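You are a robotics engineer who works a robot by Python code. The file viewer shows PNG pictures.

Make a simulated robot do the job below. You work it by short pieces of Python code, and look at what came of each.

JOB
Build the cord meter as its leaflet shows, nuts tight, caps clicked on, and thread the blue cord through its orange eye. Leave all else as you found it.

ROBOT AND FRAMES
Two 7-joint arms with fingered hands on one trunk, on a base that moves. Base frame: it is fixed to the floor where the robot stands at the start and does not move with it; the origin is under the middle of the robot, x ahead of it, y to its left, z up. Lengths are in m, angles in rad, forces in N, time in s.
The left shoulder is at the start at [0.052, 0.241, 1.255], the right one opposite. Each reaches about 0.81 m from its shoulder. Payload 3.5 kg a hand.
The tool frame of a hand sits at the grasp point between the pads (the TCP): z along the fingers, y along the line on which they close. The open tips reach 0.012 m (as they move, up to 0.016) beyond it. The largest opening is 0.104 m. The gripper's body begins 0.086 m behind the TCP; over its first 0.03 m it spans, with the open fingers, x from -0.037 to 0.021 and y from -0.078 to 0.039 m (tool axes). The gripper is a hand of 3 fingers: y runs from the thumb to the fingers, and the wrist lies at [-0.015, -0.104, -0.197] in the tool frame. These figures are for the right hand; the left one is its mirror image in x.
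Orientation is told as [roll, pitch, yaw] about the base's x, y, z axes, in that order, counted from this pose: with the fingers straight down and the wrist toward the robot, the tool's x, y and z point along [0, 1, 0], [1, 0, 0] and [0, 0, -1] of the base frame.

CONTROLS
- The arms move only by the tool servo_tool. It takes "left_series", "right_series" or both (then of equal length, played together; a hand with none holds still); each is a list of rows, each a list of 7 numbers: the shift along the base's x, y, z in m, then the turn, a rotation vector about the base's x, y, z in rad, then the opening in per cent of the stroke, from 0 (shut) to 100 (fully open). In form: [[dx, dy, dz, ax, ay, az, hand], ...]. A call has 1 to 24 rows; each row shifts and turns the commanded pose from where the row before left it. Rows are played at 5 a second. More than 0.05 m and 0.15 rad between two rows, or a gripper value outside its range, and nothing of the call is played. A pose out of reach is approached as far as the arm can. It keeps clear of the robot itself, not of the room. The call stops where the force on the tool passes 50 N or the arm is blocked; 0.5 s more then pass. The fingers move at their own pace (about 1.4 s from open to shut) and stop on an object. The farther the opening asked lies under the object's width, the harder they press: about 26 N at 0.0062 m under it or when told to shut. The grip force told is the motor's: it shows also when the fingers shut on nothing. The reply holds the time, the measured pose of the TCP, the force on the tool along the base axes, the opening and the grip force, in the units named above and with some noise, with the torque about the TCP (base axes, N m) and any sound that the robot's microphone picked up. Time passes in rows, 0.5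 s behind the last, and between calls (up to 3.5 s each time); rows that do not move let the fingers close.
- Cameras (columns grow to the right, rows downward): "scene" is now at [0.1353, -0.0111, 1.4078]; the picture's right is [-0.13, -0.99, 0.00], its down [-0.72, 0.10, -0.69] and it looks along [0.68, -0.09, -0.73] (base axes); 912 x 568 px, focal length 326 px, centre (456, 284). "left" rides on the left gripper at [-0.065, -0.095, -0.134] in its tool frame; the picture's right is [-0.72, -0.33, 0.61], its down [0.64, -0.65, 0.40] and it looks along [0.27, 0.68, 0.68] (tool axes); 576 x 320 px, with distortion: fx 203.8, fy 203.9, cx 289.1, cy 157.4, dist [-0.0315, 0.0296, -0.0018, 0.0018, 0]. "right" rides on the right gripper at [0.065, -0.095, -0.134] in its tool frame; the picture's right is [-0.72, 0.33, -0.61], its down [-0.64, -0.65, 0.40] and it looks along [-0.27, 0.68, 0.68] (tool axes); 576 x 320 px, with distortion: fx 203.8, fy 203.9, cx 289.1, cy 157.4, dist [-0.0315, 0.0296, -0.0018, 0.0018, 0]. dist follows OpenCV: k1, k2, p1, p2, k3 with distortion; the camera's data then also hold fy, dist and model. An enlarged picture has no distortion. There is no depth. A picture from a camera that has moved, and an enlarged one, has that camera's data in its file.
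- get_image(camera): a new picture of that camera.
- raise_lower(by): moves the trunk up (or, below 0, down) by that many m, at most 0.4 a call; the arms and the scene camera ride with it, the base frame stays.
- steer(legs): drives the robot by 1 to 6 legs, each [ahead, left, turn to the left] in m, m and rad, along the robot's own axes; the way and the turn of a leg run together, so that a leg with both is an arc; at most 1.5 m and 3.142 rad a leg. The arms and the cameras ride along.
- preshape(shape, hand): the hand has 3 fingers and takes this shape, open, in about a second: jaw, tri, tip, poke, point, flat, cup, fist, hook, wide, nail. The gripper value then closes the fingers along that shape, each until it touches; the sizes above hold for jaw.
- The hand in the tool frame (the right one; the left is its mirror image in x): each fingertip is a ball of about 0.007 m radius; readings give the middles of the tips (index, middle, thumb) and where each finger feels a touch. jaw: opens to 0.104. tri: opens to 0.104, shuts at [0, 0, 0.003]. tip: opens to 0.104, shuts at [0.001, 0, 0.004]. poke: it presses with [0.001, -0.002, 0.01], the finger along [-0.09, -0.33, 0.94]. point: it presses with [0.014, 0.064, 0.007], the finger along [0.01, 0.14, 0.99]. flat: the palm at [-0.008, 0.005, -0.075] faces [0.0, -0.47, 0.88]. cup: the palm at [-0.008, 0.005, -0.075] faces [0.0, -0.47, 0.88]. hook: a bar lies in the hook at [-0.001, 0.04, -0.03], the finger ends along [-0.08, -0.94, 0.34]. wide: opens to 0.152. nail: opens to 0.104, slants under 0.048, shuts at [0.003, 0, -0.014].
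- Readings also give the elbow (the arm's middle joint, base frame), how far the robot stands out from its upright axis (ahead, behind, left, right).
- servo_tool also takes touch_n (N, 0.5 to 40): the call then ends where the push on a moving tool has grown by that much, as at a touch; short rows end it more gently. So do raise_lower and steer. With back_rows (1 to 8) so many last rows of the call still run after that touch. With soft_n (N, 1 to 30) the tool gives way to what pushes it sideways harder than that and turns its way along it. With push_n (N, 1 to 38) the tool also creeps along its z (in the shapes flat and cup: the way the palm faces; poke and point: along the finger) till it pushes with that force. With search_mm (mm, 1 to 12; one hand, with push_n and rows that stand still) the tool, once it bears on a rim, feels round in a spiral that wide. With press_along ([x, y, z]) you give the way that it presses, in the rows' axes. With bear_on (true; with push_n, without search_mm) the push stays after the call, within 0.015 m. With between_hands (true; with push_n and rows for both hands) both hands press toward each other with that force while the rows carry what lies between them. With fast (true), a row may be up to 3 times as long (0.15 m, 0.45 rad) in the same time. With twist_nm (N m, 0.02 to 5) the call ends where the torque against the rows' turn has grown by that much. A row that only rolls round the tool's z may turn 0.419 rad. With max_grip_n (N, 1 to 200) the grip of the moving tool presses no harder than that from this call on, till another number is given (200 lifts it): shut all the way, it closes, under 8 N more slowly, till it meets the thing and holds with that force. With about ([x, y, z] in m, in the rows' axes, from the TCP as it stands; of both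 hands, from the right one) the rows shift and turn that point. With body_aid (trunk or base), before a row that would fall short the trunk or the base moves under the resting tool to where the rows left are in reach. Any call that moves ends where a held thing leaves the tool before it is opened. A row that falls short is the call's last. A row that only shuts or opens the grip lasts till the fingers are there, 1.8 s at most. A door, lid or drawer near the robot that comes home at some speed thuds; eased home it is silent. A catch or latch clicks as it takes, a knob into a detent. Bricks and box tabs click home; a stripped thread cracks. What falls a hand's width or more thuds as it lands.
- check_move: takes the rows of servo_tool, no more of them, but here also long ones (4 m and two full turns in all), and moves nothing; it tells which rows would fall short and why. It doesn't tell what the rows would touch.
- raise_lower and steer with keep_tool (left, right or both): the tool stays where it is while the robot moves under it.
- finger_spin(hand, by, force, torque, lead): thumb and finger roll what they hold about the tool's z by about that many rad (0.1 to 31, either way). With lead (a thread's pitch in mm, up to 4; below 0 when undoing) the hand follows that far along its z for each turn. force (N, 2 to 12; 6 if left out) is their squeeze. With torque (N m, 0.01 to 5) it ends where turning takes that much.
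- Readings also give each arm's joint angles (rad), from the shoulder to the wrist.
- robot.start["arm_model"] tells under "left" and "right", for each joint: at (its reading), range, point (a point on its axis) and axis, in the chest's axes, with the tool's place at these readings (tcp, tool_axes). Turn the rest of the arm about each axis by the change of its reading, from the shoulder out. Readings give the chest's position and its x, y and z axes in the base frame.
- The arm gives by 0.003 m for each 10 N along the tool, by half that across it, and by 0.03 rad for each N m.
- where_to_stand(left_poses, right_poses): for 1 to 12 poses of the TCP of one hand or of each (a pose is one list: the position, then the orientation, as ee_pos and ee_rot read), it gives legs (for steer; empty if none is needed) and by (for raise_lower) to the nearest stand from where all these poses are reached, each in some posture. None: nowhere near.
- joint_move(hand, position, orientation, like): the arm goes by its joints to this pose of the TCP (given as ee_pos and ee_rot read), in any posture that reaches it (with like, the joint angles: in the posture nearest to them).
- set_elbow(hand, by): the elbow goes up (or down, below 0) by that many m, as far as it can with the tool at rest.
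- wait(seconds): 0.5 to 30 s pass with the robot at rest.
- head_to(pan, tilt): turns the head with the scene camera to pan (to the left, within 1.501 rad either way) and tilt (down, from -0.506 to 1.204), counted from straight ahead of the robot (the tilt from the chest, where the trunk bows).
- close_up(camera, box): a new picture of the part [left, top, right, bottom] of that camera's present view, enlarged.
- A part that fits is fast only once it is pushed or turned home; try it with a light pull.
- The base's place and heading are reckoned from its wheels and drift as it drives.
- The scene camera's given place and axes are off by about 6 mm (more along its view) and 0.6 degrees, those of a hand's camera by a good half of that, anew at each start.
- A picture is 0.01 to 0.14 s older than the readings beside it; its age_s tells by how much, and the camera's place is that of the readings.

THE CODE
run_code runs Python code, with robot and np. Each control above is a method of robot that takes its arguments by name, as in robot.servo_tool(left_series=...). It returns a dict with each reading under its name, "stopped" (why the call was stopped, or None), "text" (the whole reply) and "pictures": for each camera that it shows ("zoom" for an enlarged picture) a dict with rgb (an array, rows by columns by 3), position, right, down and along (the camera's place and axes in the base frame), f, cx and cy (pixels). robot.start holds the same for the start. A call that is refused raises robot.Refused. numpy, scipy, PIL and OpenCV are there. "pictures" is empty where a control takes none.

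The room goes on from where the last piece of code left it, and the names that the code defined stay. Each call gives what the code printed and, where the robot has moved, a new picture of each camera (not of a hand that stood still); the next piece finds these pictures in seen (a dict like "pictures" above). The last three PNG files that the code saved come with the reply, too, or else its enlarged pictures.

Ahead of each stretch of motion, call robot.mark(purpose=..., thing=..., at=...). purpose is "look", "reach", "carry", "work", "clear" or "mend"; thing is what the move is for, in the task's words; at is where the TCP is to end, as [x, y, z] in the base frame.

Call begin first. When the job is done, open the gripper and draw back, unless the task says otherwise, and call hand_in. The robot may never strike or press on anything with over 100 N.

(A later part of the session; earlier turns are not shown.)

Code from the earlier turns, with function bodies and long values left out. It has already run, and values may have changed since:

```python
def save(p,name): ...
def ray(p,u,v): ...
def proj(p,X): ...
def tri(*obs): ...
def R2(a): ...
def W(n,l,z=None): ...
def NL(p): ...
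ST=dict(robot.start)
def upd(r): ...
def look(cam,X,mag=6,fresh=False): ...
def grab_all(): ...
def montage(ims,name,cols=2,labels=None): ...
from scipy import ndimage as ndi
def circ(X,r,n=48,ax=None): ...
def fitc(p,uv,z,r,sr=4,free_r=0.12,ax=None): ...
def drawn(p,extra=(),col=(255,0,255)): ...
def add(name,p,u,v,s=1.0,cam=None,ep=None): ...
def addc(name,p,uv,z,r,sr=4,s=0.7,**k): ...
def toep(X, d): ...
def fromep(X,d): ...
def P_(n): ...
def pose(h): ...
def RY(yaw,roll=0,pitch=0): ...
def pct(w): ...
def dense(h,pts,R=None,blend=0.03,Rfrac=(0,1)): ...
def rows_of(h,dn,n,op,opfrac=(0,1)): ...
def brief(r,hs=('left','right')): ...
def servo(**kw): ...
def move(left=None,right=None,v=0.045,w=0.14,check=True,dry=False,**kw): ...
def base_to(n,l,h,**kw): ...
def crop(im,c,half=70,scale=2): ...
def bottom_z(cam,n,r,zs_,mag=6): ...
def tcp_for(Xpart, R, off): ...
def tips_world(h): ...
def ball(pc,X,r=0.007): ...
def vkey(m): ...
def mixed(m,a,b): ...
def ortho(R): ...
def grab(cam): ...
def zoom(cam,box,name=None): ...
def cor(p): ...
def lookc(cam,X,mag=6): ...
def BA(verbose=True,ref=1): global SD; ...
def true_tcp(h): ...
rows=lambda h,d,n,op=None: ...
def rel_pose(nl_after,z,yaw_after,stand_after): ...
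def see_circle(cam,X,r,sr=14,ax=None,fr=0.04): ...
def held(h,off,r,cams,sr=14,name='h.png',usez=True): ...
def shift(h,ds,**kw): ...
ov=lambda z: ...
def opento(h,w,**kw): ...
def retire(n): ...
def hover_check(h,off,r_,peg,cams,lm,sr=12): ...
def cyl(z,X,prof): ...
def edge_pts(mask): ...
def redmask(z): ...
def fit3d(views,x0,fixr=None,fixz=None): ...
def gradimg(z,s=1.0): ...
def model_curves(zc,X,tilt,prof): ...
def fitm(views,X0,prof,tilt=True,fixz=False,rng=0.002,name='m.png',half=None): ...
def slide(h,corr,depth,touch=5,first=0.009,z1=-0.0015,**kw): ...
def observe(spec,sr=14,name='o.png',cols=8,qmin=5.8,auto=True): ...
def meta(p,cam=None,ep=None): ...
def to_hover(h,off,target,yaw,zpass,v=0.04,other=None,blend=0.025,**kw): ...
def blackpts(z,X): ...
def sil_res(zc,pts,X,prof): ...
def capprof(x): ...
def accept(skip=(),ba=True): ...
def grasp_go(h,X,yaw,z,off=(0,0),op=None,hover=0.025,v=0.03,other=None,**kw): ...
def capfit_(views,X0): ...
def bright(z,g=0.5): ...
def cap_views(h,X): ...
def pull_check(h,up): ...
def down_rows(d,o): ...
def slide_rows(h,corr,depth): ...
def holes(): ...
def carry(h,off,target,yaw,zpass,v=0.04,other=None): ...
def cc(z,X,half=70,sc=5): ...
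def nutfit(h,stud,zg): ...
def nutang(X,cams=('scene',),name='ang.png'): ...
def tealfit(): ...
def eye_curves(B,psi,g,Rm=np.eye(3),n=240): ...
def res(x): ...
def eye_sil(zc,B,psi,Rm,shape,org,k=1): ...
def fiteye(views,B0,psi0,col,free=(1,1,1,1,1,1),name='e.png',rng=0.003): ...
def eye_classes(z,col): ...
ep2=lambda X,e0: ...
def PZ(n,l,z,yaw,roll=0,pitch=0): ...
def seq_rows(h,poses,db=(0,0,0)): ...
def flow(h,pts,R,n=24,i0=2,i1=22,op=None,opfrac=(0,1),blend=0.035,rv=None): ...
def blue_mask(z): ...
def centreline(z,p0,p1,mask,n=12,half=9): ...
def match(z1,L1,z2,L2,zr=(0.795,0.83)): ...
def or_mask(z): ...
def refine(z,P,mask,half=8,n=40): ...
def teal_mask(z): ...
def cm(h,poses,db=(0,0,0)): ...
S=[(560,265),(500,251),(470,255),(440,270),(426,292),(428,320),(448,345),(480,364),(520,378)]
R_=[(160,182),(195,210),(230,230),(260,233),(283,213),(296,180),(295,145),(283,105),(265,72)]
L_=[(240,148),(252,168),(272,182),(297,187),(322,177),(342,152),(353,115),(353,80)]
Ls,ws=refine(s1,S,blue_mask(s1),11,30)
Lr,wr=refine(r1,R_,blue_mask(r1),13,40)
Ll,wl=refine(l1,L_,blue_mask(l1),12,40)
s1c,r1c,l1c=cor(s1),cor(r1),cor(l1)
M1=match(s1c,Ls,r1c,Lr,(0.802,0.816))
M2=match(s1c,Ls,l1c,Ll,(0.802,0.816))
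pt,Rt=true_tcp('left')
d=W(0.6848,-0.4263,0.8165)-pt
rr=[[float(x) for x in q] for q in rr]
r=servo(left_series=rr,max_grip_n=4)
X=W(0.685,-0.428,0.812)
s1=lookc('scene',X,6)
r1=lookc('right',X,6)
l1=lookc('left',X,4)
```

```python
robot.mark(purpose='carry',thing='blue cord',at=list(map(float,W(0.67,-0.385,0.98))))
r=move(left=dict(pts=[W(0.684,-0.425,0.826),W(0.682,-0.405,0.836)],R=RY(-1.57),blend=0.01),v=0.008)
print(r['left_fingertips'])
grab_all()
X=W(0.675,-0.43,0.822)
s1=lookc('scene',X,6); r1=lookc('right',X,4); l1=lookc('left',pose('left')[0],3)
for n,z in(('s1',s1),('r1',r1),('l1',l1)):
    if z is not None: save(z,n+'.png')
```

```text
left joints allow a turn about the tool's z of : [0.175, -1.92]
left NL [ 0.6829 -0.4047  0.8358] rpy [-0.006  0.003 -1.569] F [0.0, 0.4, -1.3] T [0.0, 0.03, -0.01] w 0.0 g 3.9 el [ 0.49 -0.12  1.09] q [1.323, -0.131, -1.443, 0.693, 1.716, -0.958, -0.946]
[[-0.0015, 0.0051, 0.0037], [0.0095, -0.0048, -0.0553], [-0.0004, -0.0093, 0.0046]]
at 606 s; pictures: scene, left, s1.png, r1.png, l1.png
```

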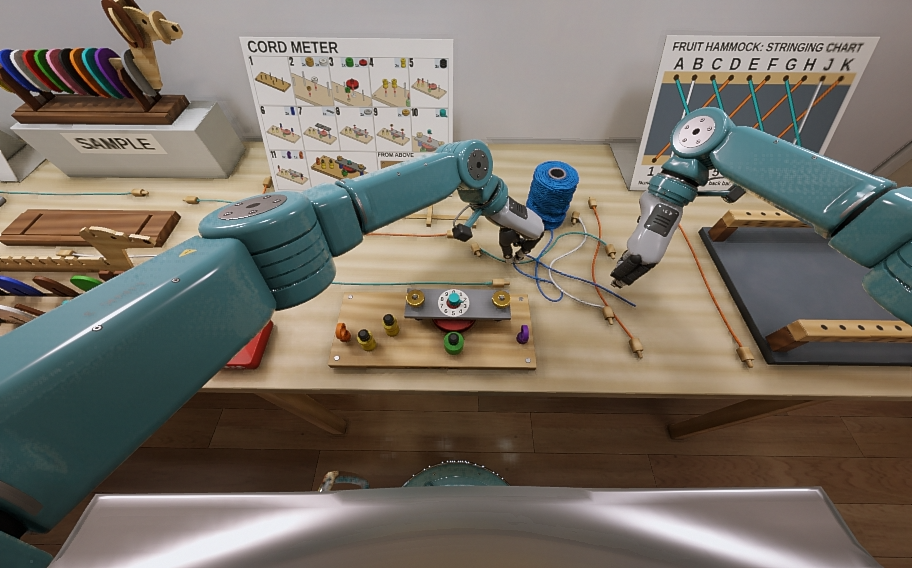

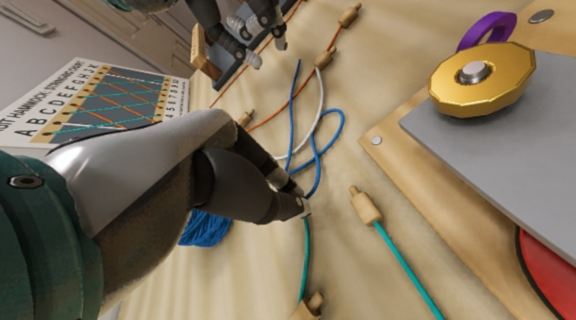

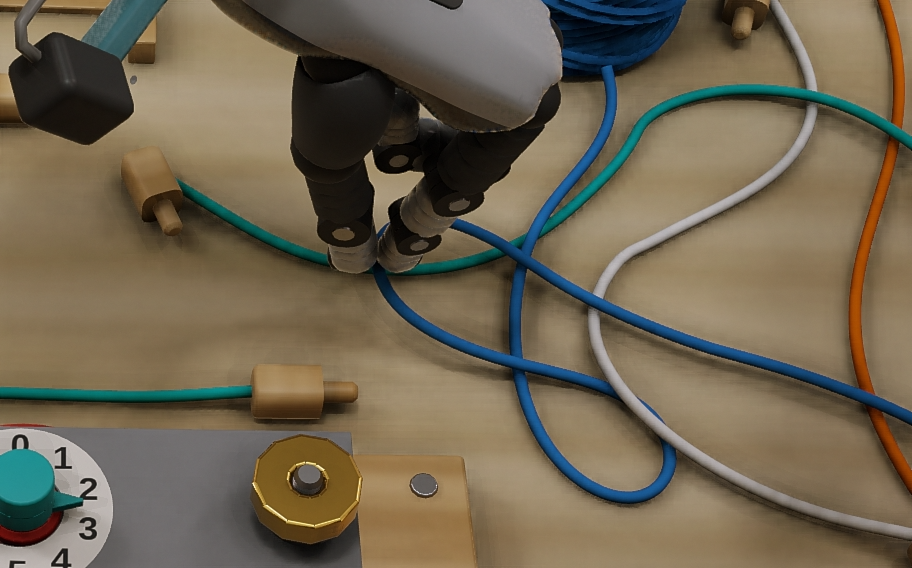

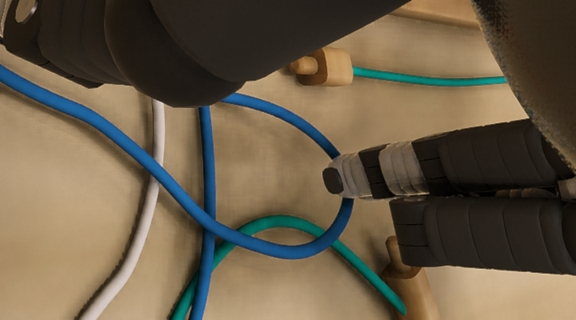

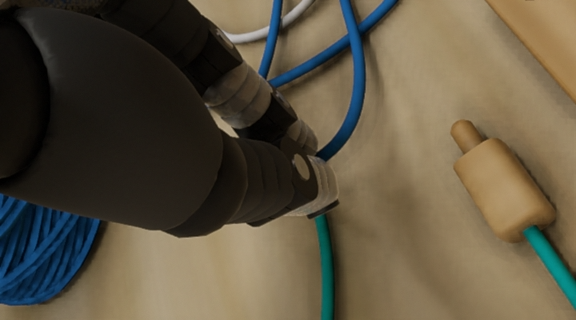

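```python
robot.mark(purpose='carry',thing='blue cord',at=list(map(float,W(0.668,-0.39,0.965))))
r=move(left=dict(pts=[W(0.680,-0.383,0.858),W(0.672,-0.383,0.915),W(0.668,-0.39,0.965)],R=RY(-1.57),blend=0.03),v=0.012)
print(r['left_fingertips'])
grab_all()
X=W(0.655,-0.47,0.86)
s1=lookc('scene',X,4); r1=lookc('right',W(0.64,-0.52,0.83),2.5); l1=lookc('left',W(0.64,-0.50,0.83),2.5)
for n,z in(('s1',s1),('r1',r1),('l1',l1)):
    if z is not None: save(z,n+'.png')
```

```text
left joints allow a turn about the tool's z of : [0.524, -2.269]
left NL [ 0.6669 -0.3909  0.9652] rpy [ 0.005 -0.008 -1.571] F [0.7, 1.0, 0.4] T [0.01, 0.02, -0.03] w 0.0 g 3.2 el [ 0.52 -0.06  1.15] q [1.532, 0.072, -1.414, 1.148, 1.698, -1.068, -0.595]
[[-0.0015, 0.0051, 0.0037], [0.0095, -0.0048, -0.0553], [-0.0004, -0.0093, 0.0046]]
at 609 s; pictures: scene, left, s1.png, r1.png, l1.png
```

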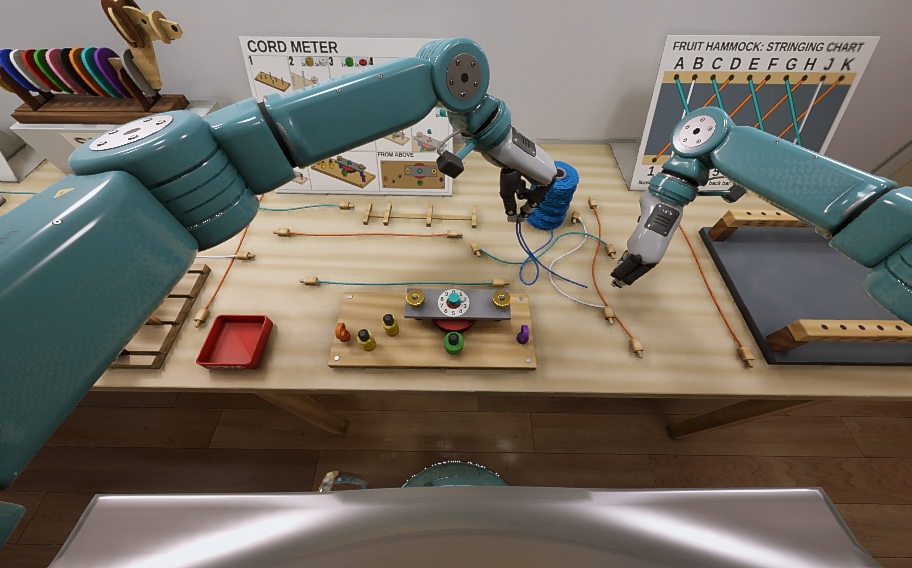

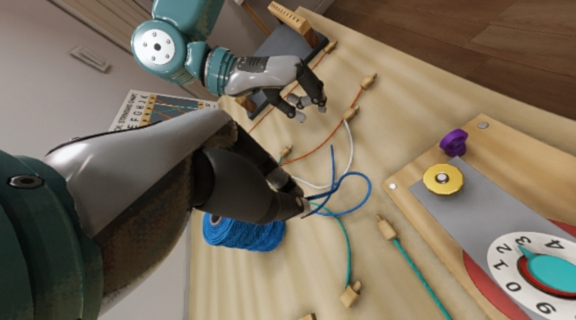

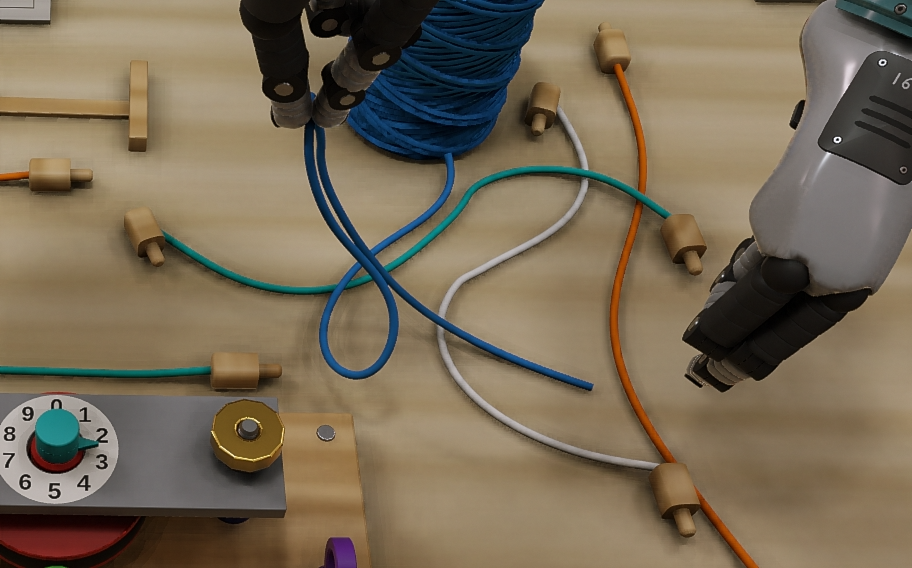

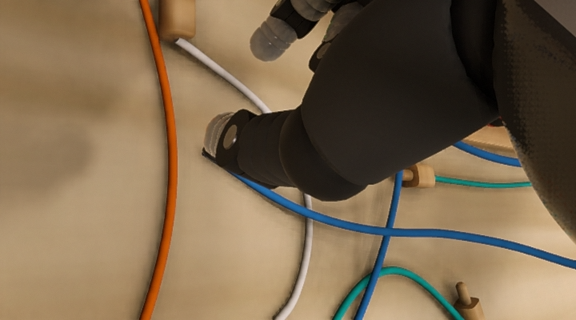

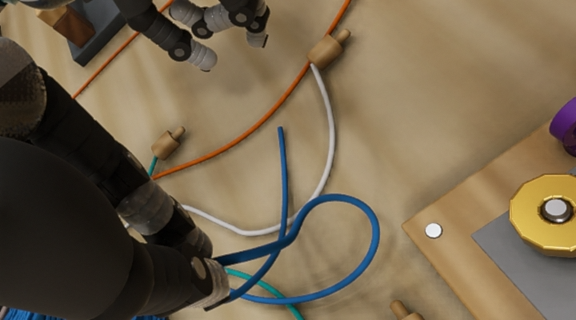

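```python
S=[(591,387),(560,377),(520,361),(480,343),(445,324),(415,302),(390,279)]
R_=[(235,174),(270,196),(305,213),(345,226),(390,232),(440,234),(490,241),(540,255),(570,265)]
L_=[(281,128),(283,160),(285,190),(284,220),(280,243)]
Ls,ws=refine(s1,S,blue_mask(s1),9,24); Lr,wr=refine(r1,R_,blue_mask(r1),10,40); Ll,wl=refine(l1,L_,blue_mask(l1),8,30)
s1c,r1c,l1c=cor(s1),cor(r1),cor(l1)
M1=match(s1c,Ls,r1c,Lr,(0.798,0.88)); M2=match(s1c,Ls,l1c,Ll,(0.798,0.88))
T0,e=tri((s1c,593,387.5),(l1c,280.5,126.5)); print('tip',NL(T0),e)
for a,b,c in zip(Ls,M1,M2): print(np.round(a),np.round(NL(b),4),np.round(NL(c),4),round(np.linalg.norm(b-T0),3))
```

```text
tip [ 0.6337 -0.5465  0.8051] [0.0002, 0.0002]
[591. 386.] [ 0.6363 -0.5472  0.8017] [ 0.6363 -0.5472  0.8017] 0.004
[582. 384.] [ 0.6383 -0.5432  0.8011] [ 0.6386 -0.5434  0.8007] 0.007
[572. 381.] [ 0.64   -0.5389  0.8014] [ 0.6406 -0.5393  0.8005] 0.011
[563. 377.] [ 0.6418 -0.5346  0.8017] [ 0.6425 -0.5351  0.8007] 0.015
[553. 374.] [ 0.6436 -0.5303  0.8019] [ 0.6446 -0.531   0.8004] 0.019
[544. 370.] [ 0.6454 -0.5259  0.8022] [ 0.6466 -0.5268  0.8004] 0.024
[534. 367.] [ 0.6473 -0.5216  0.8027] [ 0.6486 -0.5224  0.8008] 0.029
[525. 363.] [ 0.6492 -0.5173  0.8029] [ 0.6508 -0.5183  0.8005] 0.033
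[516. 360.] [ 0.6512 -0.513   0.8033] [ 0.6531 -0.5141  0.8005] 0.038
[506. 356.] [ 0.6531 -0.5086  0.8039] [ 0.6553 -0.51    0.8006] 0.043
[497. 352.] [ 0.6551 -0.5043  0.8046] [ 0.6574 -0.5056  0.8012] 0.047
[488. 347.] [ 0.657  -0.4999  0.8056] [ 0.6593 -0.5012  0.8022] 0.052
[479. 343.] [ 0.659  -0.4955  0.8067] [ 0.6614 -0.4969  0.8032] 0.057
[470. 338.] [ 0.6608 -0.4911  0.8079] [ 0.6635 -0.4926  0.804 ] 0.062
[461. 334.] [ 0.6627 -0.4867  0.8094] [ 0.6657 -0.4883  0.805 ] 0.067
[453. 329.] [ 0.6644 -0.4822  0.8112] [ 0.6679 -0.4841  0.8062] 0.071
[444. 324.] [ 0.6659 -0.4777  0.8135] [ 0.6697 -0.4797  0.8081] 0.076
[436. 318.] [ 0.6674 -0.4732  0.816 ] [ 0.6715 -0.4753  0.8102] 0.081
[427. 313.] [ 0.6687 -0.4687  0.8188] [ 0.6734 -0.471   0.8123] 0.086
[419. 307.] [ 0.67   -0.4642  0.8221] [ 0.6746 -0.4664  0.8157] 0.092
[411. 300.] [ 0.6711 -0.4597  0.8257] [ 0.6755 -0.4618  0.8197] 0.097
[404. 294.] [ 0.6721 -0.4553  0.8298] [ 0.6756 -0.4569  0.825 ] 0.102
at 609 s; pictures: none, as the robot has not moved
```

```python
robot.mark(purpose='reach',thing="blue cord's end",at=list(map(float,W(0.661,-0.48,0.826))))
r=move(left=dict(pts=[W(0.668,-0.39,1.0)],R=RY(-1.57)),right=dict(pts=[W(0.645,-0.525,0.866),W(0.656,-0.492,0.852)],R=RY(2.72,-0.2,0),blend=0.02),v=0.014)
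grab_all()
X=W(0.655,-0.49,0.825)
s1=lookc('scene',X,6); r1=lookc('right',X,3); l1=lookc('left',X,4)
for n,z in(('s1',s1),('r1',r1),('l1',l1)):
    if z is not None: save(z,n+'.png')
```

```text
left joints allow a turn about the tool's z of : [0.524, -2.269]
right joints allow a turn about the tool's z of : [1.745, -0.873]
left NL [ 0.6678 -0.3892  0.9993] rpy [-0.004  0.    -1.57 ] F [-0.5, -0.5, -0.4] T [0.01, -0.03, 0.01] w 0.0 g 4.0 el [ 0.52 -0.06  1.17] q [1.588, 0.061, -1.379, 1.134, 1.724, -1.134, -0.574]
right NL [ 0.6559 -0.4914  0.8539] rpy [-0.193  0.003  2.718] F [-0.8, -0.1, 0.3] T [0.0, -0.03, -0.01] w 0.0259 g 0.0 el [ 0.48 -0.65  1.1 ] q [1.337, 0.497, -1.372, 0.958, 1.895, -1.702, -2.342]
at 612 s; pictures: scene, right, left, s1.png, r1.png, l1.png
```

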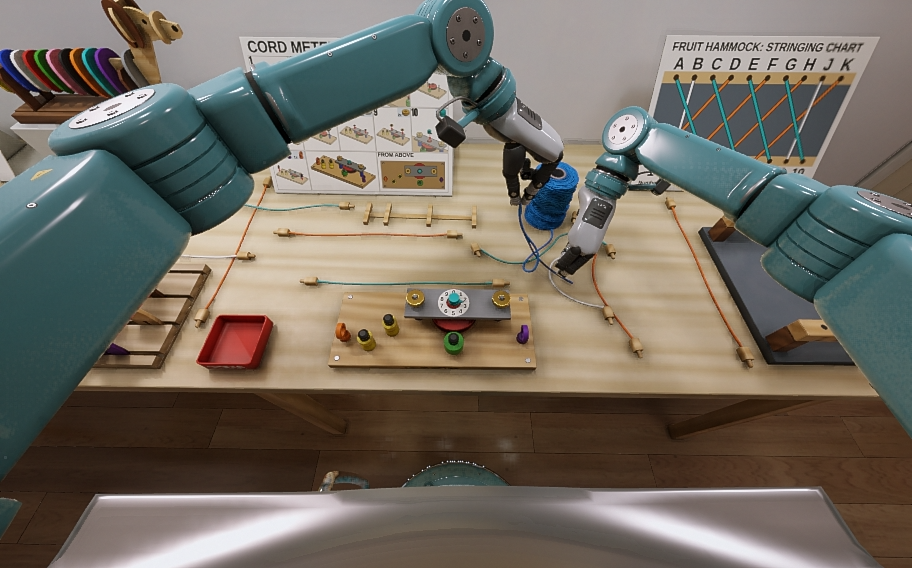

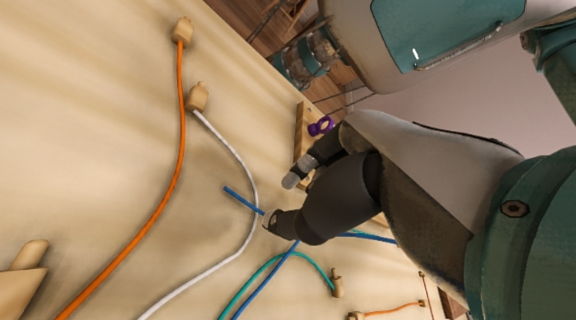

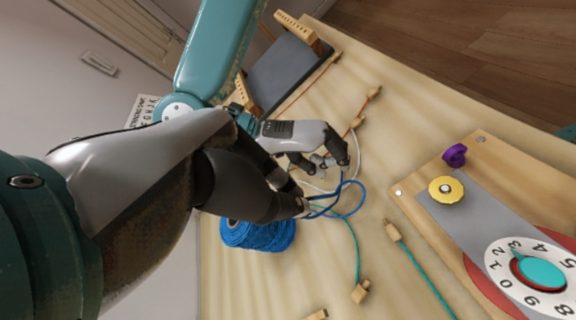

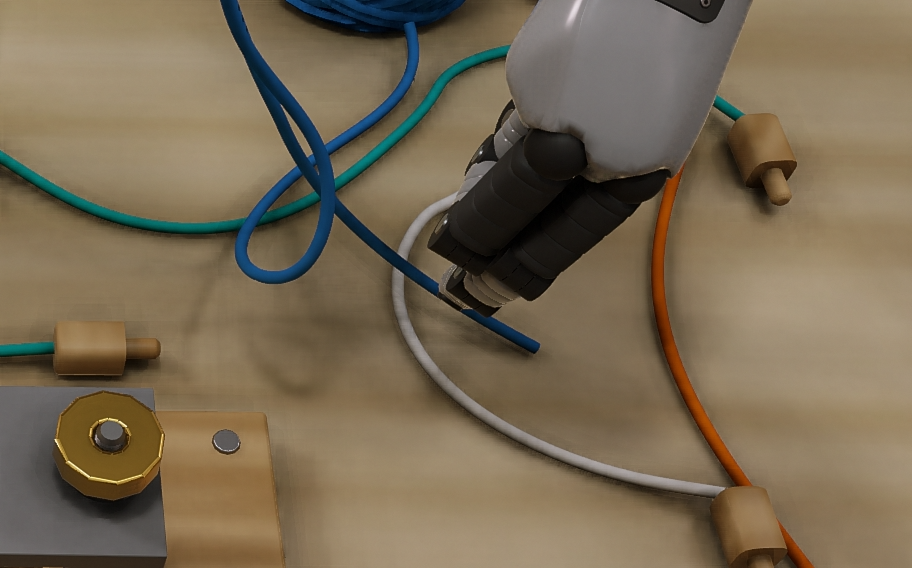

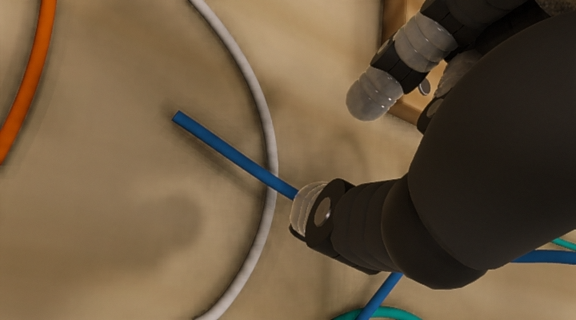

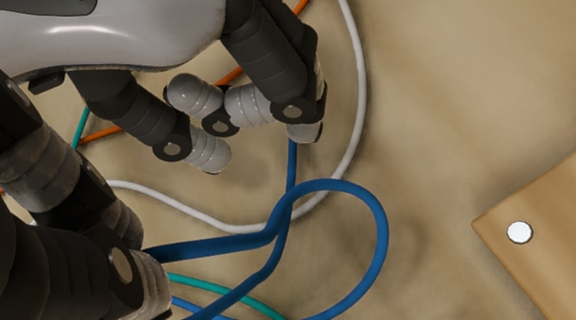

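```python
S=[(535,348),(510,334),(485,320),(435,288),(410,271),(385,251),(360,229),(343,212)]
R_=[(179,119),(205,136),(235,155),(265,175),(295,194)]
Ls,ws=refine(s1,S,blue_mask(s1),12,30); Lr,wr=refine(r1,R_,blue_mask(r1),12,30)
s1c,r1c,l1c=cor(s1),cor(r1),cor(l1)
T0,e=tri((s1c,537.5,349),(r1c,175.5,117)); print('tip',NL(T0),e)
# extend the right view by a quadratic
cf=np.polyfit(Lr[:,0],Lr[:,1],2); xx=np.linspace(170,345,60); Lr2=np.c_[xx,np.polyval(cf,xx)]
M1=match(s1c,Ls,r1c,Lr2,(0.798,0.86))
for a,b in zip(Ls,M1): print(np.round(a),np.round(NL(b),4),round(np.linalg.norm(b-T0),4),np.round(proj(r1c,b)),np.round(proj(l1c,b)))
def white_mask(z):
    im=ndi.gaussian_filter(np.asarray(z['rgb']).astype(float),(0.5,0.5,0)); return (im[...,2]>im[...,0]*0.80)&(im[...,2]<im[...,0]*1.2)
Ws,_=refine(s1,[(400,300),(412,340),(440,378),(480,410),(530,440)],white_mask(s1),12,8); Wr,_=refine(r1,[(200,3),(230,45),(255,90),(270,135),(273,160)],white_mask(r1),11,20)
for a,b in zip(Ws,match(s1c,Ws,r1c,Wr,(0.79,0.82))): print('white',np.round(a),np.round(NL(b),4),np.round(proj(r1c,b)))
pt,Rt=true_tcp('right'); print(NL(pt),ST['right_fingertips'])
```

```text
tip [ 0.6452 -0.5203  0.8026] [0.0007, 0.0007]
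[535. 347.] [ 0.6451 -0.52    0.8031] 0.0006 [176. 115.] [292. 117.]
[528. 343.] [ 0.6462 -0.5177  0.8037] 0.003 [183. 120.] [292. 121.]
[521. 340.] [ 0.6472 -0.5154  0.8043] 0.0056 [190. 125.] [293. 126.]
[514. 336.] [ 0.6484 -0.5131  0.805 ] 0.0083 [196. 130.] [292. 130.]
[507. 332.] [ 0.6494 -0.5107  0.8058] 0.011 [203. 134.] [292. 134.]
[500. 328.] [ 0.6505 -0.5084  0.8066] 0.0137 [210. 139.] [292. 138.]
[493. 324.] [ 0.6516 -0.5061  0.8073] 0.0163 [217. 144.] [292. 143.]
[485. 320.] [ 0.6525 -0.5037  0.8079] 0.019 [224. 148.] [293. 147.]
[478. 317.] [ 0.6535 -0.5012  0.8084] 0.0216 [230. 153.] [293. 152.]
[471. 313.] [ 0.6547 -0.4989  0.8093] 0.0243 [237. 157.] [293. 156.]
[462. 310.] [ 0.6555 -0.4964  0.8094] 0.0269 [243. 162.] [294. 161.]
[436. 291.] [ 0.6601 -0.4874  0.8138] 0.0379 [271. 180.] [292. 179.]
[430. 285.] [ 0.6614 -0.4854  0.8155] 0.0407 [279. 185.] [290. 183.]
[424. 280.] [ 0.6626 -0.4831  0.8165] 0.0434 [286. 189.] [290. 187.]
[417. 276.] [ 0.6637 -0.4809  0.8175] 0.0461 [292. 194.] [289. 192.]
[410. 271.] [ 0.6648 -0.4786  0.8187] 0.0488 [299. 198.] [288. 196.]
[404. 266.] [ 0.6659 -0.4764  0.8199] 0.0516 [306. 203.] [288. 201.]
[397. 261.] [ 0.667  -0.4742  0.821 ] 0.0543 [313. 207.] [287. 205.]
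[391. 256.] [ 0.6682 -0.472   0.8223] 0.057 [320. 211.] [286. 210.]
[384. 251.] [ 0.6692 -0.4697  0.8235] 0.0598 [328. 216.] [286. 214.]
[378. 246.] [ 0.6704 -0.4676  0.8248] 0.0625 [335. 220.] [285. 219.]
[372. 241.] [ 0.6716 -0.4655  0.8262] 0.0653 [342. 224.] [283. 223.]
[366. 235.] [ 0.6728 -0.4634  0.8276] 0.068 [349. 229.] [282. 228.]
[360. 230.] [ 0.6739 -0.4613  0.8291] 0.0708 [356. 233.] [281. 232.]
[354. 224.] [ 0.6751 -0.4592  0.8305] 0.0735 [363. 237.] [280. 237.]
[348. 218.] [ 0.6769 -0.4575  0.8312] 0.076 [368. 244.] [278. 242.]
[342. 212.] [ 0.6786 -0.4557  0.832 ] 0.0785 [373. 250.] [275. 248.]
white [399. 300.] [ 0.6613 -0.477   0.8072] [282. 192.]
white [407. 328.] [ 0.6527 -0.4792  0.8033] [273. 168.]
white [420. 353.] [ 0.6429 -0.4818  0.8036] [271. 139.]
white [438. 374.] [ 0.6345 -0.486   0.8037] [265. 113.]
white [458. 394.] [ 0.6269 -0.4913  0.8037] [257.  89.]
white [481. 412.] [ 0.6204 -0.4974  0.8036] [246.  67.]
white [506. 427.] [ 0.6147 -0.5041  0.8036] [233.  46.]
white [530. 440.] [ 0.6099 -0.511   0.8036] [220.  27.]
[ 0.656  -0.4914  0.8542] [[-0.0001, 0.0203, 0.0036], [-0.0096, -0.0042, -0.0472], [-0.0001, -0.0211, 0.002]]
at 612 s; pictures: none, as the robot has not moved
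```

```python
Xg=W(0.6659,-0.478,0.8184); Rg=RY(2.675,-0.2,0); tg=Xg-Rg@np.array([0.001,-0.001,0.0033]); print(NL(tg))
robot.mark(purpose='reach',thing="blue cord's end",at=list(map(float,tg)))
d=tg-pt; p=pose('right')[0]
r=move(right=dict(pts=[p+[d[0]*0.9,d[1]*0.9,d[2]*0.45],p+d],R=Rg,op=pct(0.02),opfrac=(0.5,1),blend=0.01),v=0.01)
grab_all()
s1=lookc('scene',Xg,6); r1=lookc('right',Xg,4); l1=lookc('left',Xg,5)
pt,Rt=true_tcp('right'); print('cord in tool',Rt.T@(Xg-pt),r['right_fingertips'])
for n,z in(('s1',s1),('r1',r1),('l1',l1)):
    if z is not None: save(z,n+'.png'); print(n,proj(cor(z),Xg))
```

```text
[ 0.6652 -0.4773  0.8218]
right joints allow a turn about the tool's z of : [1.745, -0.873]
right NL [ 0.6656 -0.4769  0.8186] rpy [-0.203 -0.002  2.685] F [-0.3, -0.4, 0.0] T [0.0, -0.01, -0.01] w 0.0241 g 2.9 el [ 0.49 -0.62  1.09] q [1.295, 0.396, -1.367, 0.78, 1.869, -1.663, -2.414]
cord in tool [ 0.0012 -0.0009  0.0016] [[0.0009, 0.0179, 0.0024], [-0.0094, -0.0037, -0.0474], [0.0003, -0.016, 0.0024]]
s1 [455.982  283.9451]
r1 [288.9209 158.1368]
l1 [286.7987 159.0376]
at 613 s; pictures: scene, right, s1.png, r1.png, l1.png
```

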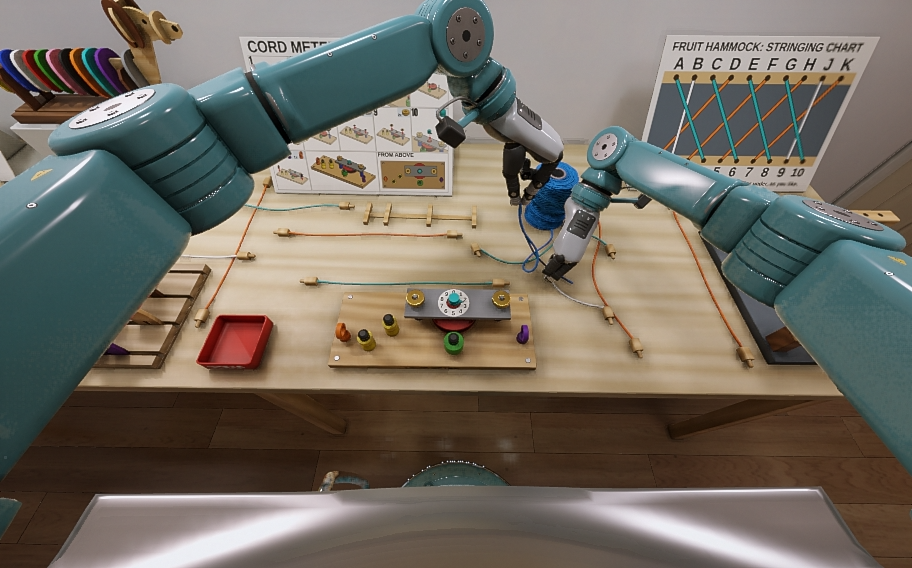

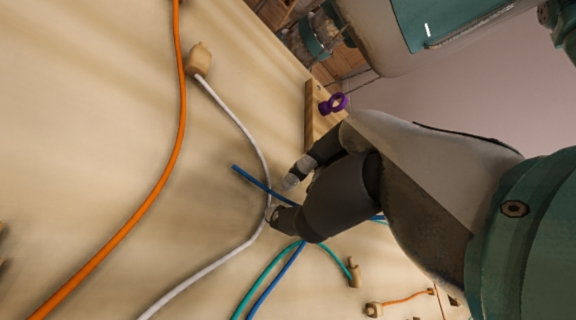

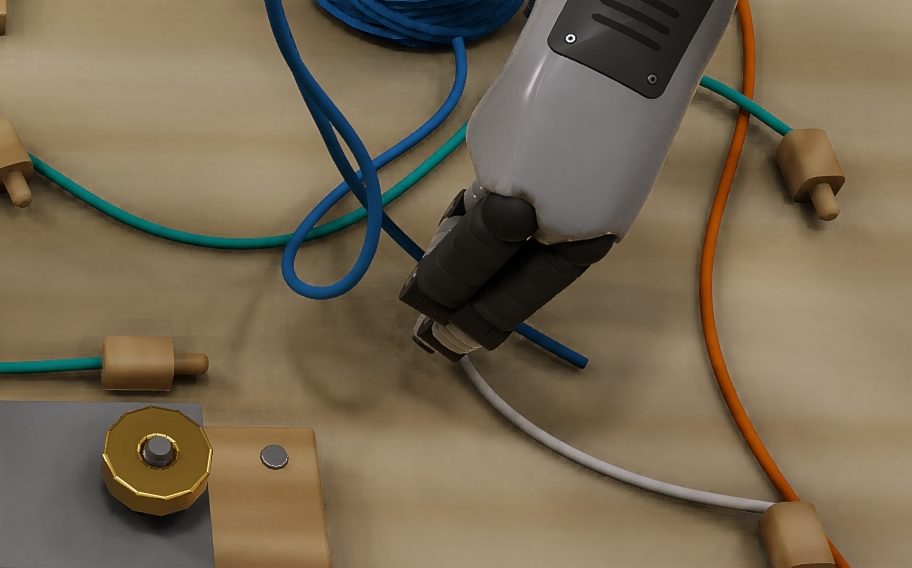

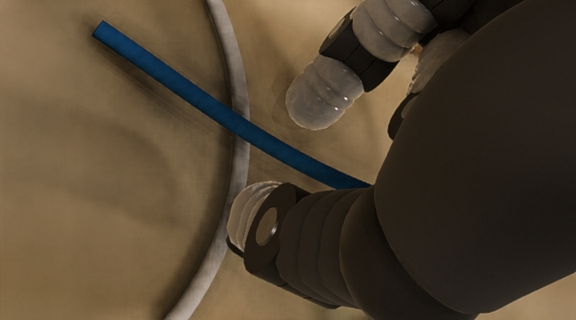

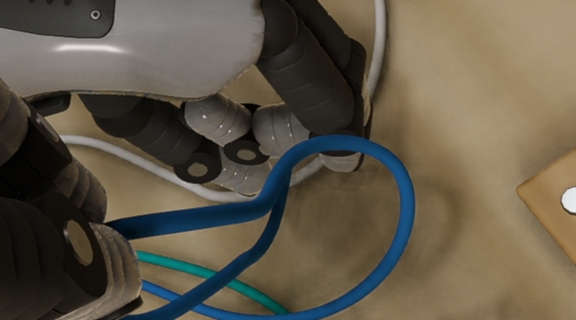

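```python
g=robot.get_image(camera='right'); print([k for k in g]); 
if 'right_ee_pos' in g: upd(g); brief(g,['right']); print(g['right_fingertips'])
grab_all()
pt,Rt=true_tcp('right'); print(NL(pt),'cord in tool',Rt.T@(Xg-pt))
s1=lookc('scene',Xg,6); r1=lookc('right',Xg,4); s1c,r1c=cor(s1),cor(r1)
T0,e=tri((s1c,586,363.5),(r1c,97,28)); print('tip',NL(T0),e,Rt.T@(T0-pt))
Ls,_=refine(s1,[(585,363),(560,349),(540,338),(525,329),(420,256),(400,239),(385,223)],blue_mask(s1),12,60); Lr,_=refine(r1,[(102,32),(150,67),(200,102),(250,133),(300,161),(340,179)],blue_mask(r1),15,20)
cf=np.polyfit(Ls[:,0],Ls[:,1],3); xx=np.linspace(380,590,60); Ls2=np.c_[xx,np.polyval(cf,xx)]
for a,b in zip(Lr,match(r1c,Lr,s1c,Ls2,(0.798,0.85))): print(np.round(a),np.round(NL(b),4),np.round(Rt.T@(b-pt),4))
for t in ST['right_fingertips']: print(proj(r1c,pt+Rt@np.array(t)))
```

```text
['stopped', 'text', 'taken', 'pictures']
[ 0.6654 -0.4768  0.8202] cord in tool [ 0.0012 -0.0009  0.0016]
tip [ 0.6453 -0.5203  0.8028] [0.0006, 0.0006] [ 0.0504 -0.0012  0.0073]
[102.  31.] [ 0.6461 -0.5187  0.8031] [ 0.0486 -0.0012  0.0074]
[115.  40.] [ 0.6473 -0.516   0.8039] [ 0.0456 -0.0011  0.0072]
[127.  48.] [ 0.6485 -0.5134  0.8047] [ 0.0426 -0.001   0.007 ]
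[139.  56.] [ 0.6496 -0.5107  0.8055] [ 0.0396 -0.0008  0.0068]
[151.  65.] [ 0.6509 -0.508   0.8063] [ 0.0365 -0.0008  0.0066]
[163.  73.] [ 0.6521 -0.5053  0.8072] [ 0.0334 -0.0007  0.0063]
[175.  82.] [ 0.6534 -0.5026  0.808 ] [ 0.0303 -0.0006  0.0062]
[187.  90.] [ 0.6547 -0.4999  0.8089] [ 0.0272 -0.0006  0.0059]
[199.  99.] [ 0.656  -0.4973  0.8099] [ 0.0241 -0.0006  0.0055]
[212. 107.] [ 0.6573 -0.4945  0.8109] [ 0.0209 -0.0006  0.0051]
[224. 115.] [ 0.6586 -0.4918  0.8119] [ 0.0178 -0.0005  0.0048]
[236. 124.] [ 0.66   -0.4892  0.813 ] [ 0.0146 -0.0006  0.0043]
[248. 132.] [ 0.6613 -0.4864  0.8141] [ 0.0115 -0.0006  0.0038]
[261. 139.] [ 0.6626 -0.4838  0.8154] [ 0.0083 -0.0005  0.0031]
[274. 146.] [ 0.6638 -0.4811  0.8167] [ 0.0052 -0.0004  0.0025]
[287. 154.] [ 0.665  -0.4785  0.8181] [ 0.0021 -0.0004  0.0017]
[299. 161.] [ 0.6663 -0.4759  0.8196] [-0.001  -0.0003  0.0008]
[313. 168.] [ 0.6675 -0.4733  0.8211] [-0.0042 -0.0003 -0.0001]
[326. 174.] [ 0.6685 -0.4707  0.8227] [-0.0072 -0.0001 -0.0011]
[339. 181.] [ 0.6697 -0.4682  0.8244] [-0.0103  0.     -0.0022]
[316.0805  95.7667]
[490.952  130.7897]
[263.7769 220.2393]
at 613 s; pictures: 2005_zoom.png, 2006_zoom.png
```

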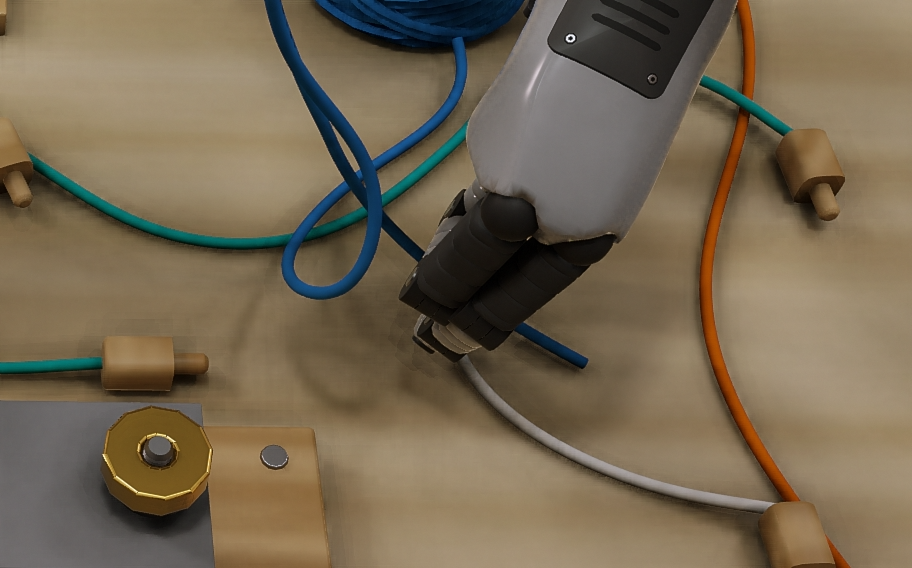

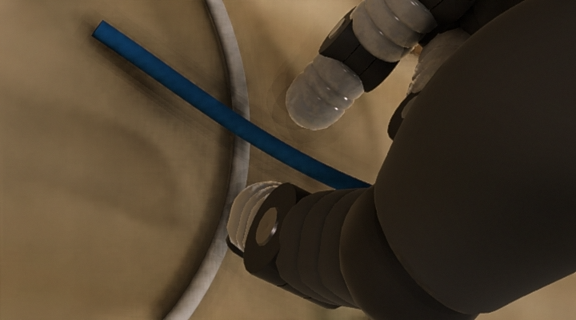

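```python
robot.mark(purpose='reach',thing="blue cord's end",at=list(map(float,tg)))
d=Rt@np.array([0,0,-0.0016])
rr=[[*map(float,d),0,0,0,pct(0.012)]]+[[0,0,0,0,0,0,pct(0.0015)]]*5
r=servo(right_series=rr,max_grip_n=4); brief(r,['right']); print(r['right_fingertips'])
grab_all()
s1=lookc('scene',Xg,6); r1=lookc('right',Xg,4); l1=lookc('left',Xg,5)
for n,z in(('s1',s1),('r1',r1),('l1',l1)):
    if z is not None: save(z,n+'.png')
```

```text
left_mean force : [0.0, 0.08, 0.14]
right_mean force : [0.14, -0.2, 0.13]
right joints allow a turn about the tool's z of : [1.745, -0.873]
right NL [ 0.6644 -0.4771  0.8208] rpy [-0.203 -0.002  2.685] F [-0.2, 0.1, 0.5] T [0.0, 0.0, 0.03] w 0.0002 g 3.4 el [ 0.49 -0.62  1.09] q [1.297, 0.4, -1.365, 0.789, 1.869, -1.665, -2.407]
[[0.0016, 0.0056, 0.0052], [-0.0089, -0.0038, -0.054], [0.0002, -0.0084, 0.0036]]
at 615 s; pictures: scene, right, s1.png, r1.png, l1.png
```

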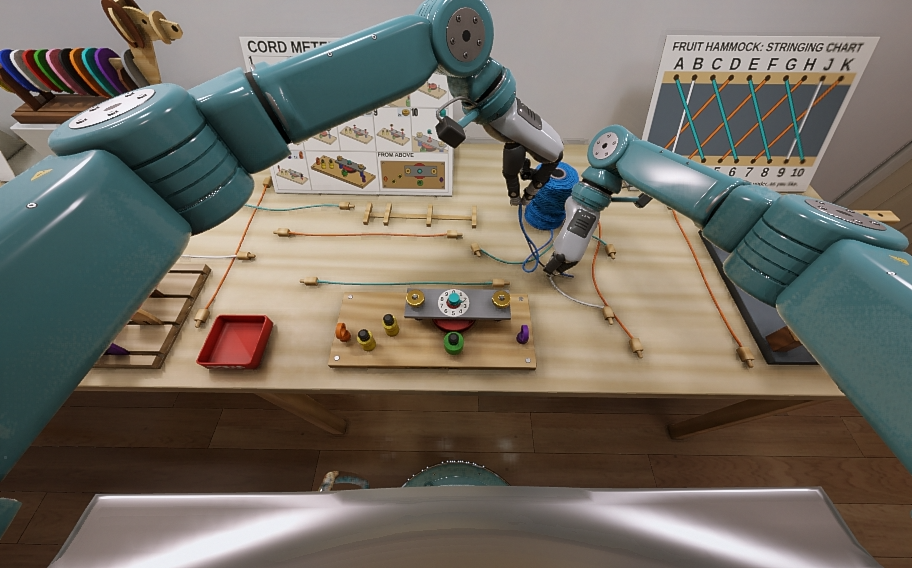

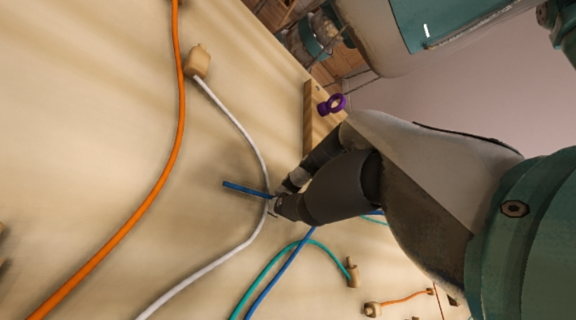

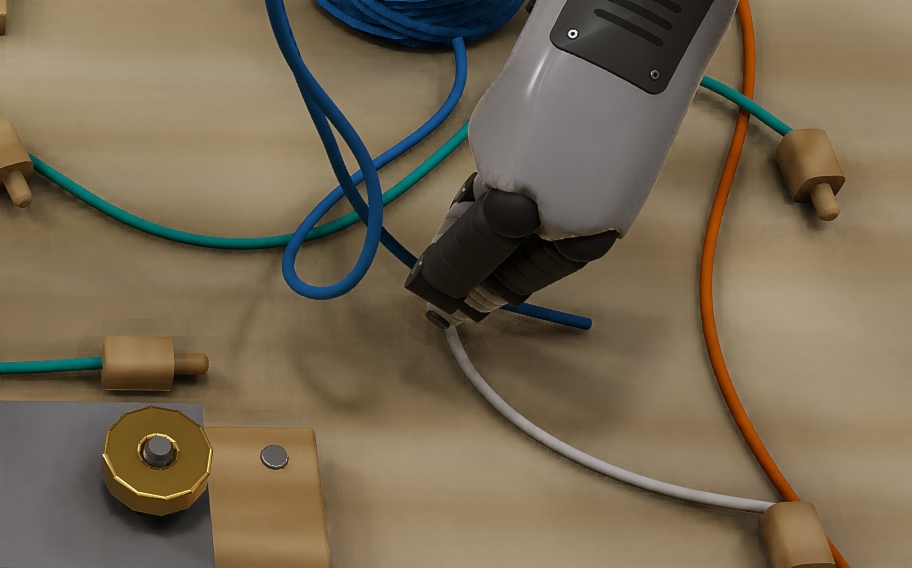

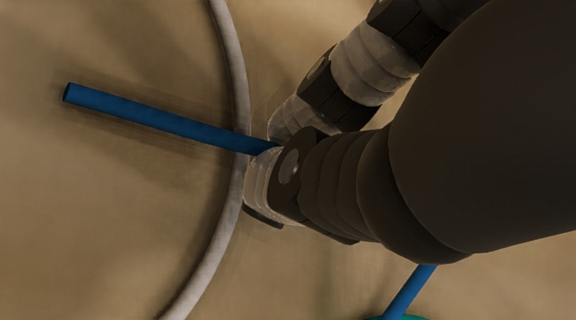

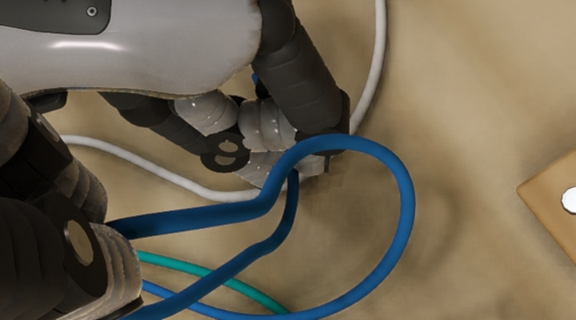

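```python
s1c,r1c=cor(s1),cor(r1); pt,Rt=true_tcp('right')
T0,e=tri((s1c,590,323.5),(r1c,66,92.5)); print('tip',NL(T0),e,Rt.T@(T0-pt))
robot.mark(purpose='carry',thing='blue cord',at=list(map(float,W(0.69,-0.335,0.85))))
r=move(left=dict(pts=[W(0.68,-0.35,0.93),W(0.69,-0.335,0.85)],R=RY(-1.45),blend=0.03),right=dict(pts=[W(0.662,-0.478,0.86)],R=RY(2.5,-0.1,0)),v=0.02)
print(r['right_fingertips'])
grab_all()
X=pose('right')[0]
s1=lookc('scene',W(0.68,-0.44,0.83),4); r1=lookc('right',X+pose('right')[1]@[0.02,0,0],3); l1=lookc('left',X,3)
for n,z in(('s1',s1),('r1',r1),('l1',l1)):
    if z is not None: save(z,n+'.png')
```

```text
tip [ 0.6606 -0.5249  0.8033] [0.0003, 0.0003] [ 0.0475 -0.0177  0.0095]
left joints allow a turn about the tool's z of : [0.524, -2.443]
right joints allow a turn about the tool's z of : [4.538, -1.222]
left NL [ 0.6891 -0.3344  0.8496] rpy [ 0.004  0.001 -1.447] F [0.2, -0.1, -0.2] T [0.03, -0.01, -0.01] w 0.0 g 3.9 el [ 0.5  -0.03  1.1 ] q [1.342, 0.166, -1.475, 1.082, 1.634, -0.894, -0.693]
right NL [ 0.662  -0.4795  0.8605] rpy [-0.098  0.006  2.496] F [0.2, 0.5, -0.3] T [0.01, 0.0, 0.01] w 0.0002 g 3.8 el [ 0.49 -0.64  1.11] q [1.337, 0.48, -1.339, 0.969, 1.883, -1.651, -2.075]
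[[0.0016, 0.0056, 0.0052], [-0.0089, -0.0036, -0.0546], [0.0002, -0.0084, 0.0036]]
at 618 s; pictures: scene, right, left, s1.png, r1.png, l1.png
```

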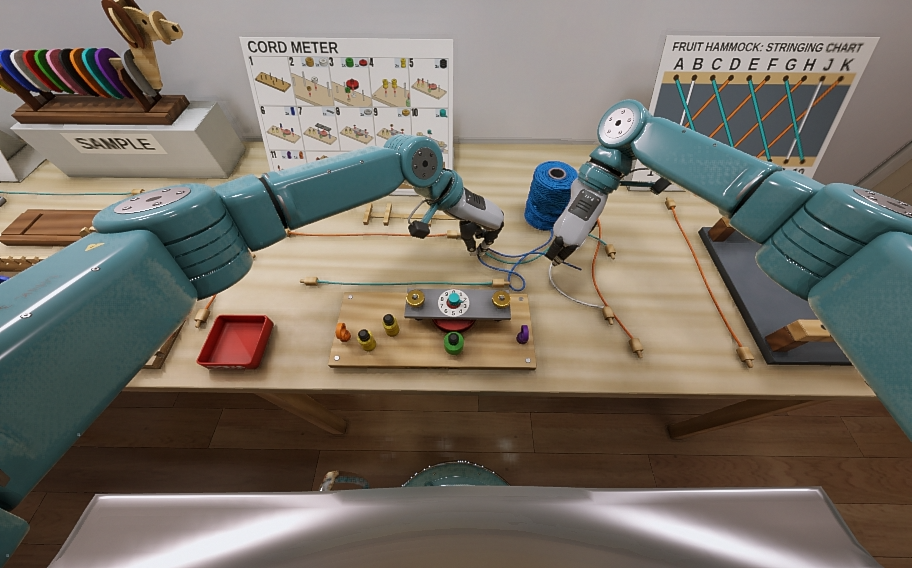

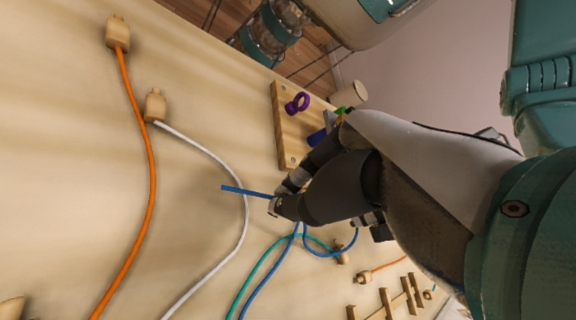

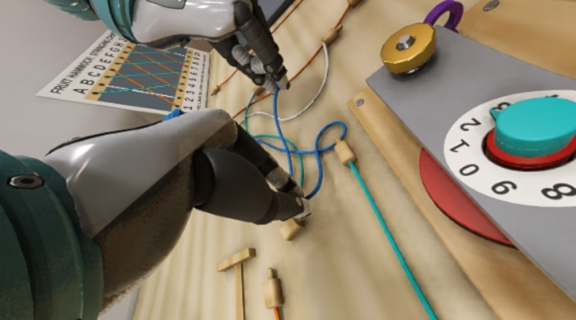

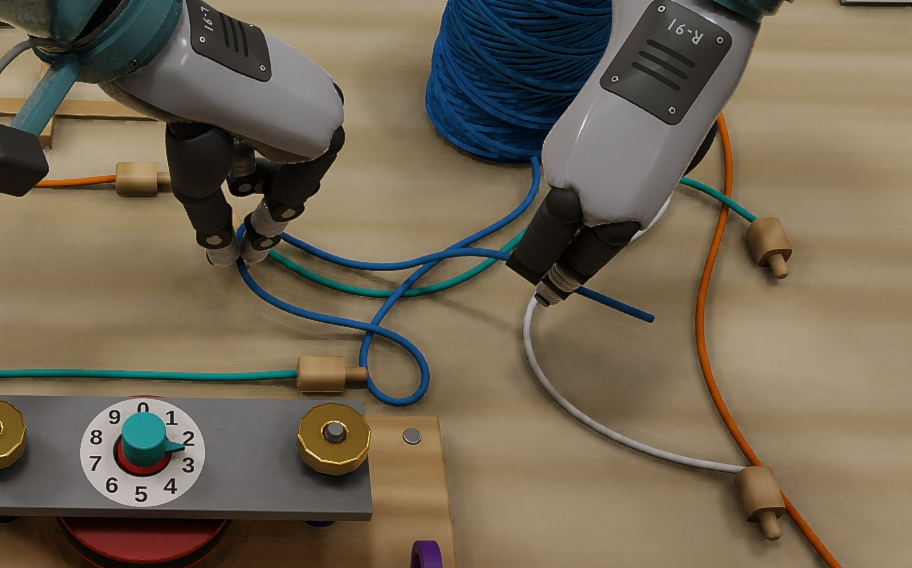

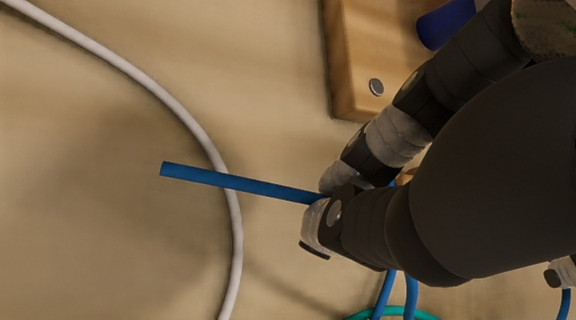

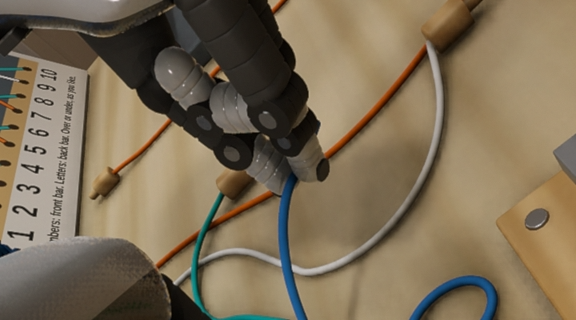

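```python
s1c,r1c,l1c=cor(s1),cor(r1),cor(l1); pt,Rt=true_tcp('right')
T0,e=tri((s1c,653,319),(r1c,162,169)); TIP=Rt.T@(T0-pt); print('tip',NL(T0),e,TIP)
# joints of the hand (left hand's -x face in the scene picture)
pl,Rl=true_tcp('left')
for nm,uv in(('thumbIP',(214,240)),('DIP',(267,243)),('PIP',(287,213)),('thumbMCP',(195,165))):
    o,d=ray(s1c,*uv); o=Rl.T@(o-pl); d=Rl.T@d; print(nm,o+d*((-0.009 if nm!='thumbMCP' else 0)-o[0])/d[0])
robot.mark(purpose='clear',thing='blue cord',at=list(map(float,W(0.675,-0.30,0.895))))
d=W(0.675,-0.30,0.895)-pose('left')[0]
rr=[[0,0,-0.004,0,0,0,pct(0.03)]]*2+[[0,0,0,0,0,0,pct(0.03)]]*1+[[0,0,0.012,0,0,0,pct(0.03)]]*2+rows('left',d-[0,0,0.016],3,pct(0.03))
r=servo(left_series=[[float(x) for x in q] for q in rr]); brief(r)
grab_all(); s1=lookc('scene',W(0.68,-0.40,0.83),4); save(s1,'s1.png')
```

```text
tip [ 0.6501 -0.5252  0.842 ] [0.0004, 0.0004] [ 0.0463 -0.0185  0.0148]
thumbIP [-0.009  -0.0142 -0.0161]
DIP [-0.009   0.0112 -0.0097]
PIP [-0.009   0.0188 -0.0302]
thumbMCP [ 0.     -0.0231 -0.0586]
left joints allow a turn about the tool's z of : [0.873, -2.967]
left NL [ 0.6776 -0.3002  0.8954] rpy [ 0.002  0.001 -1.447] F [0.4, 0.1, 0.1] T [-0.02, 0.01, 0.01] w 0.0325 g 0.0 el [0.5  0.02 1.12] q [1.419, 0.332, -1.475, 1.328, 1.642, -0.939, -0.578]
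right NL [ 0.662  -0.4796  0.8604] rpy [-0.1    0.006  2.496] F [1.1, 0.5, -0.1] T [0.01, -0.01, -0.03] w 0.0002 g 4.4 el [ 0.49 -0.64  1.11] q [1.337, 0.48, -1.339, 0.969, 1.883, -1.651, -2.075]
at 620 s; pictures: scene, left, s1.png
```

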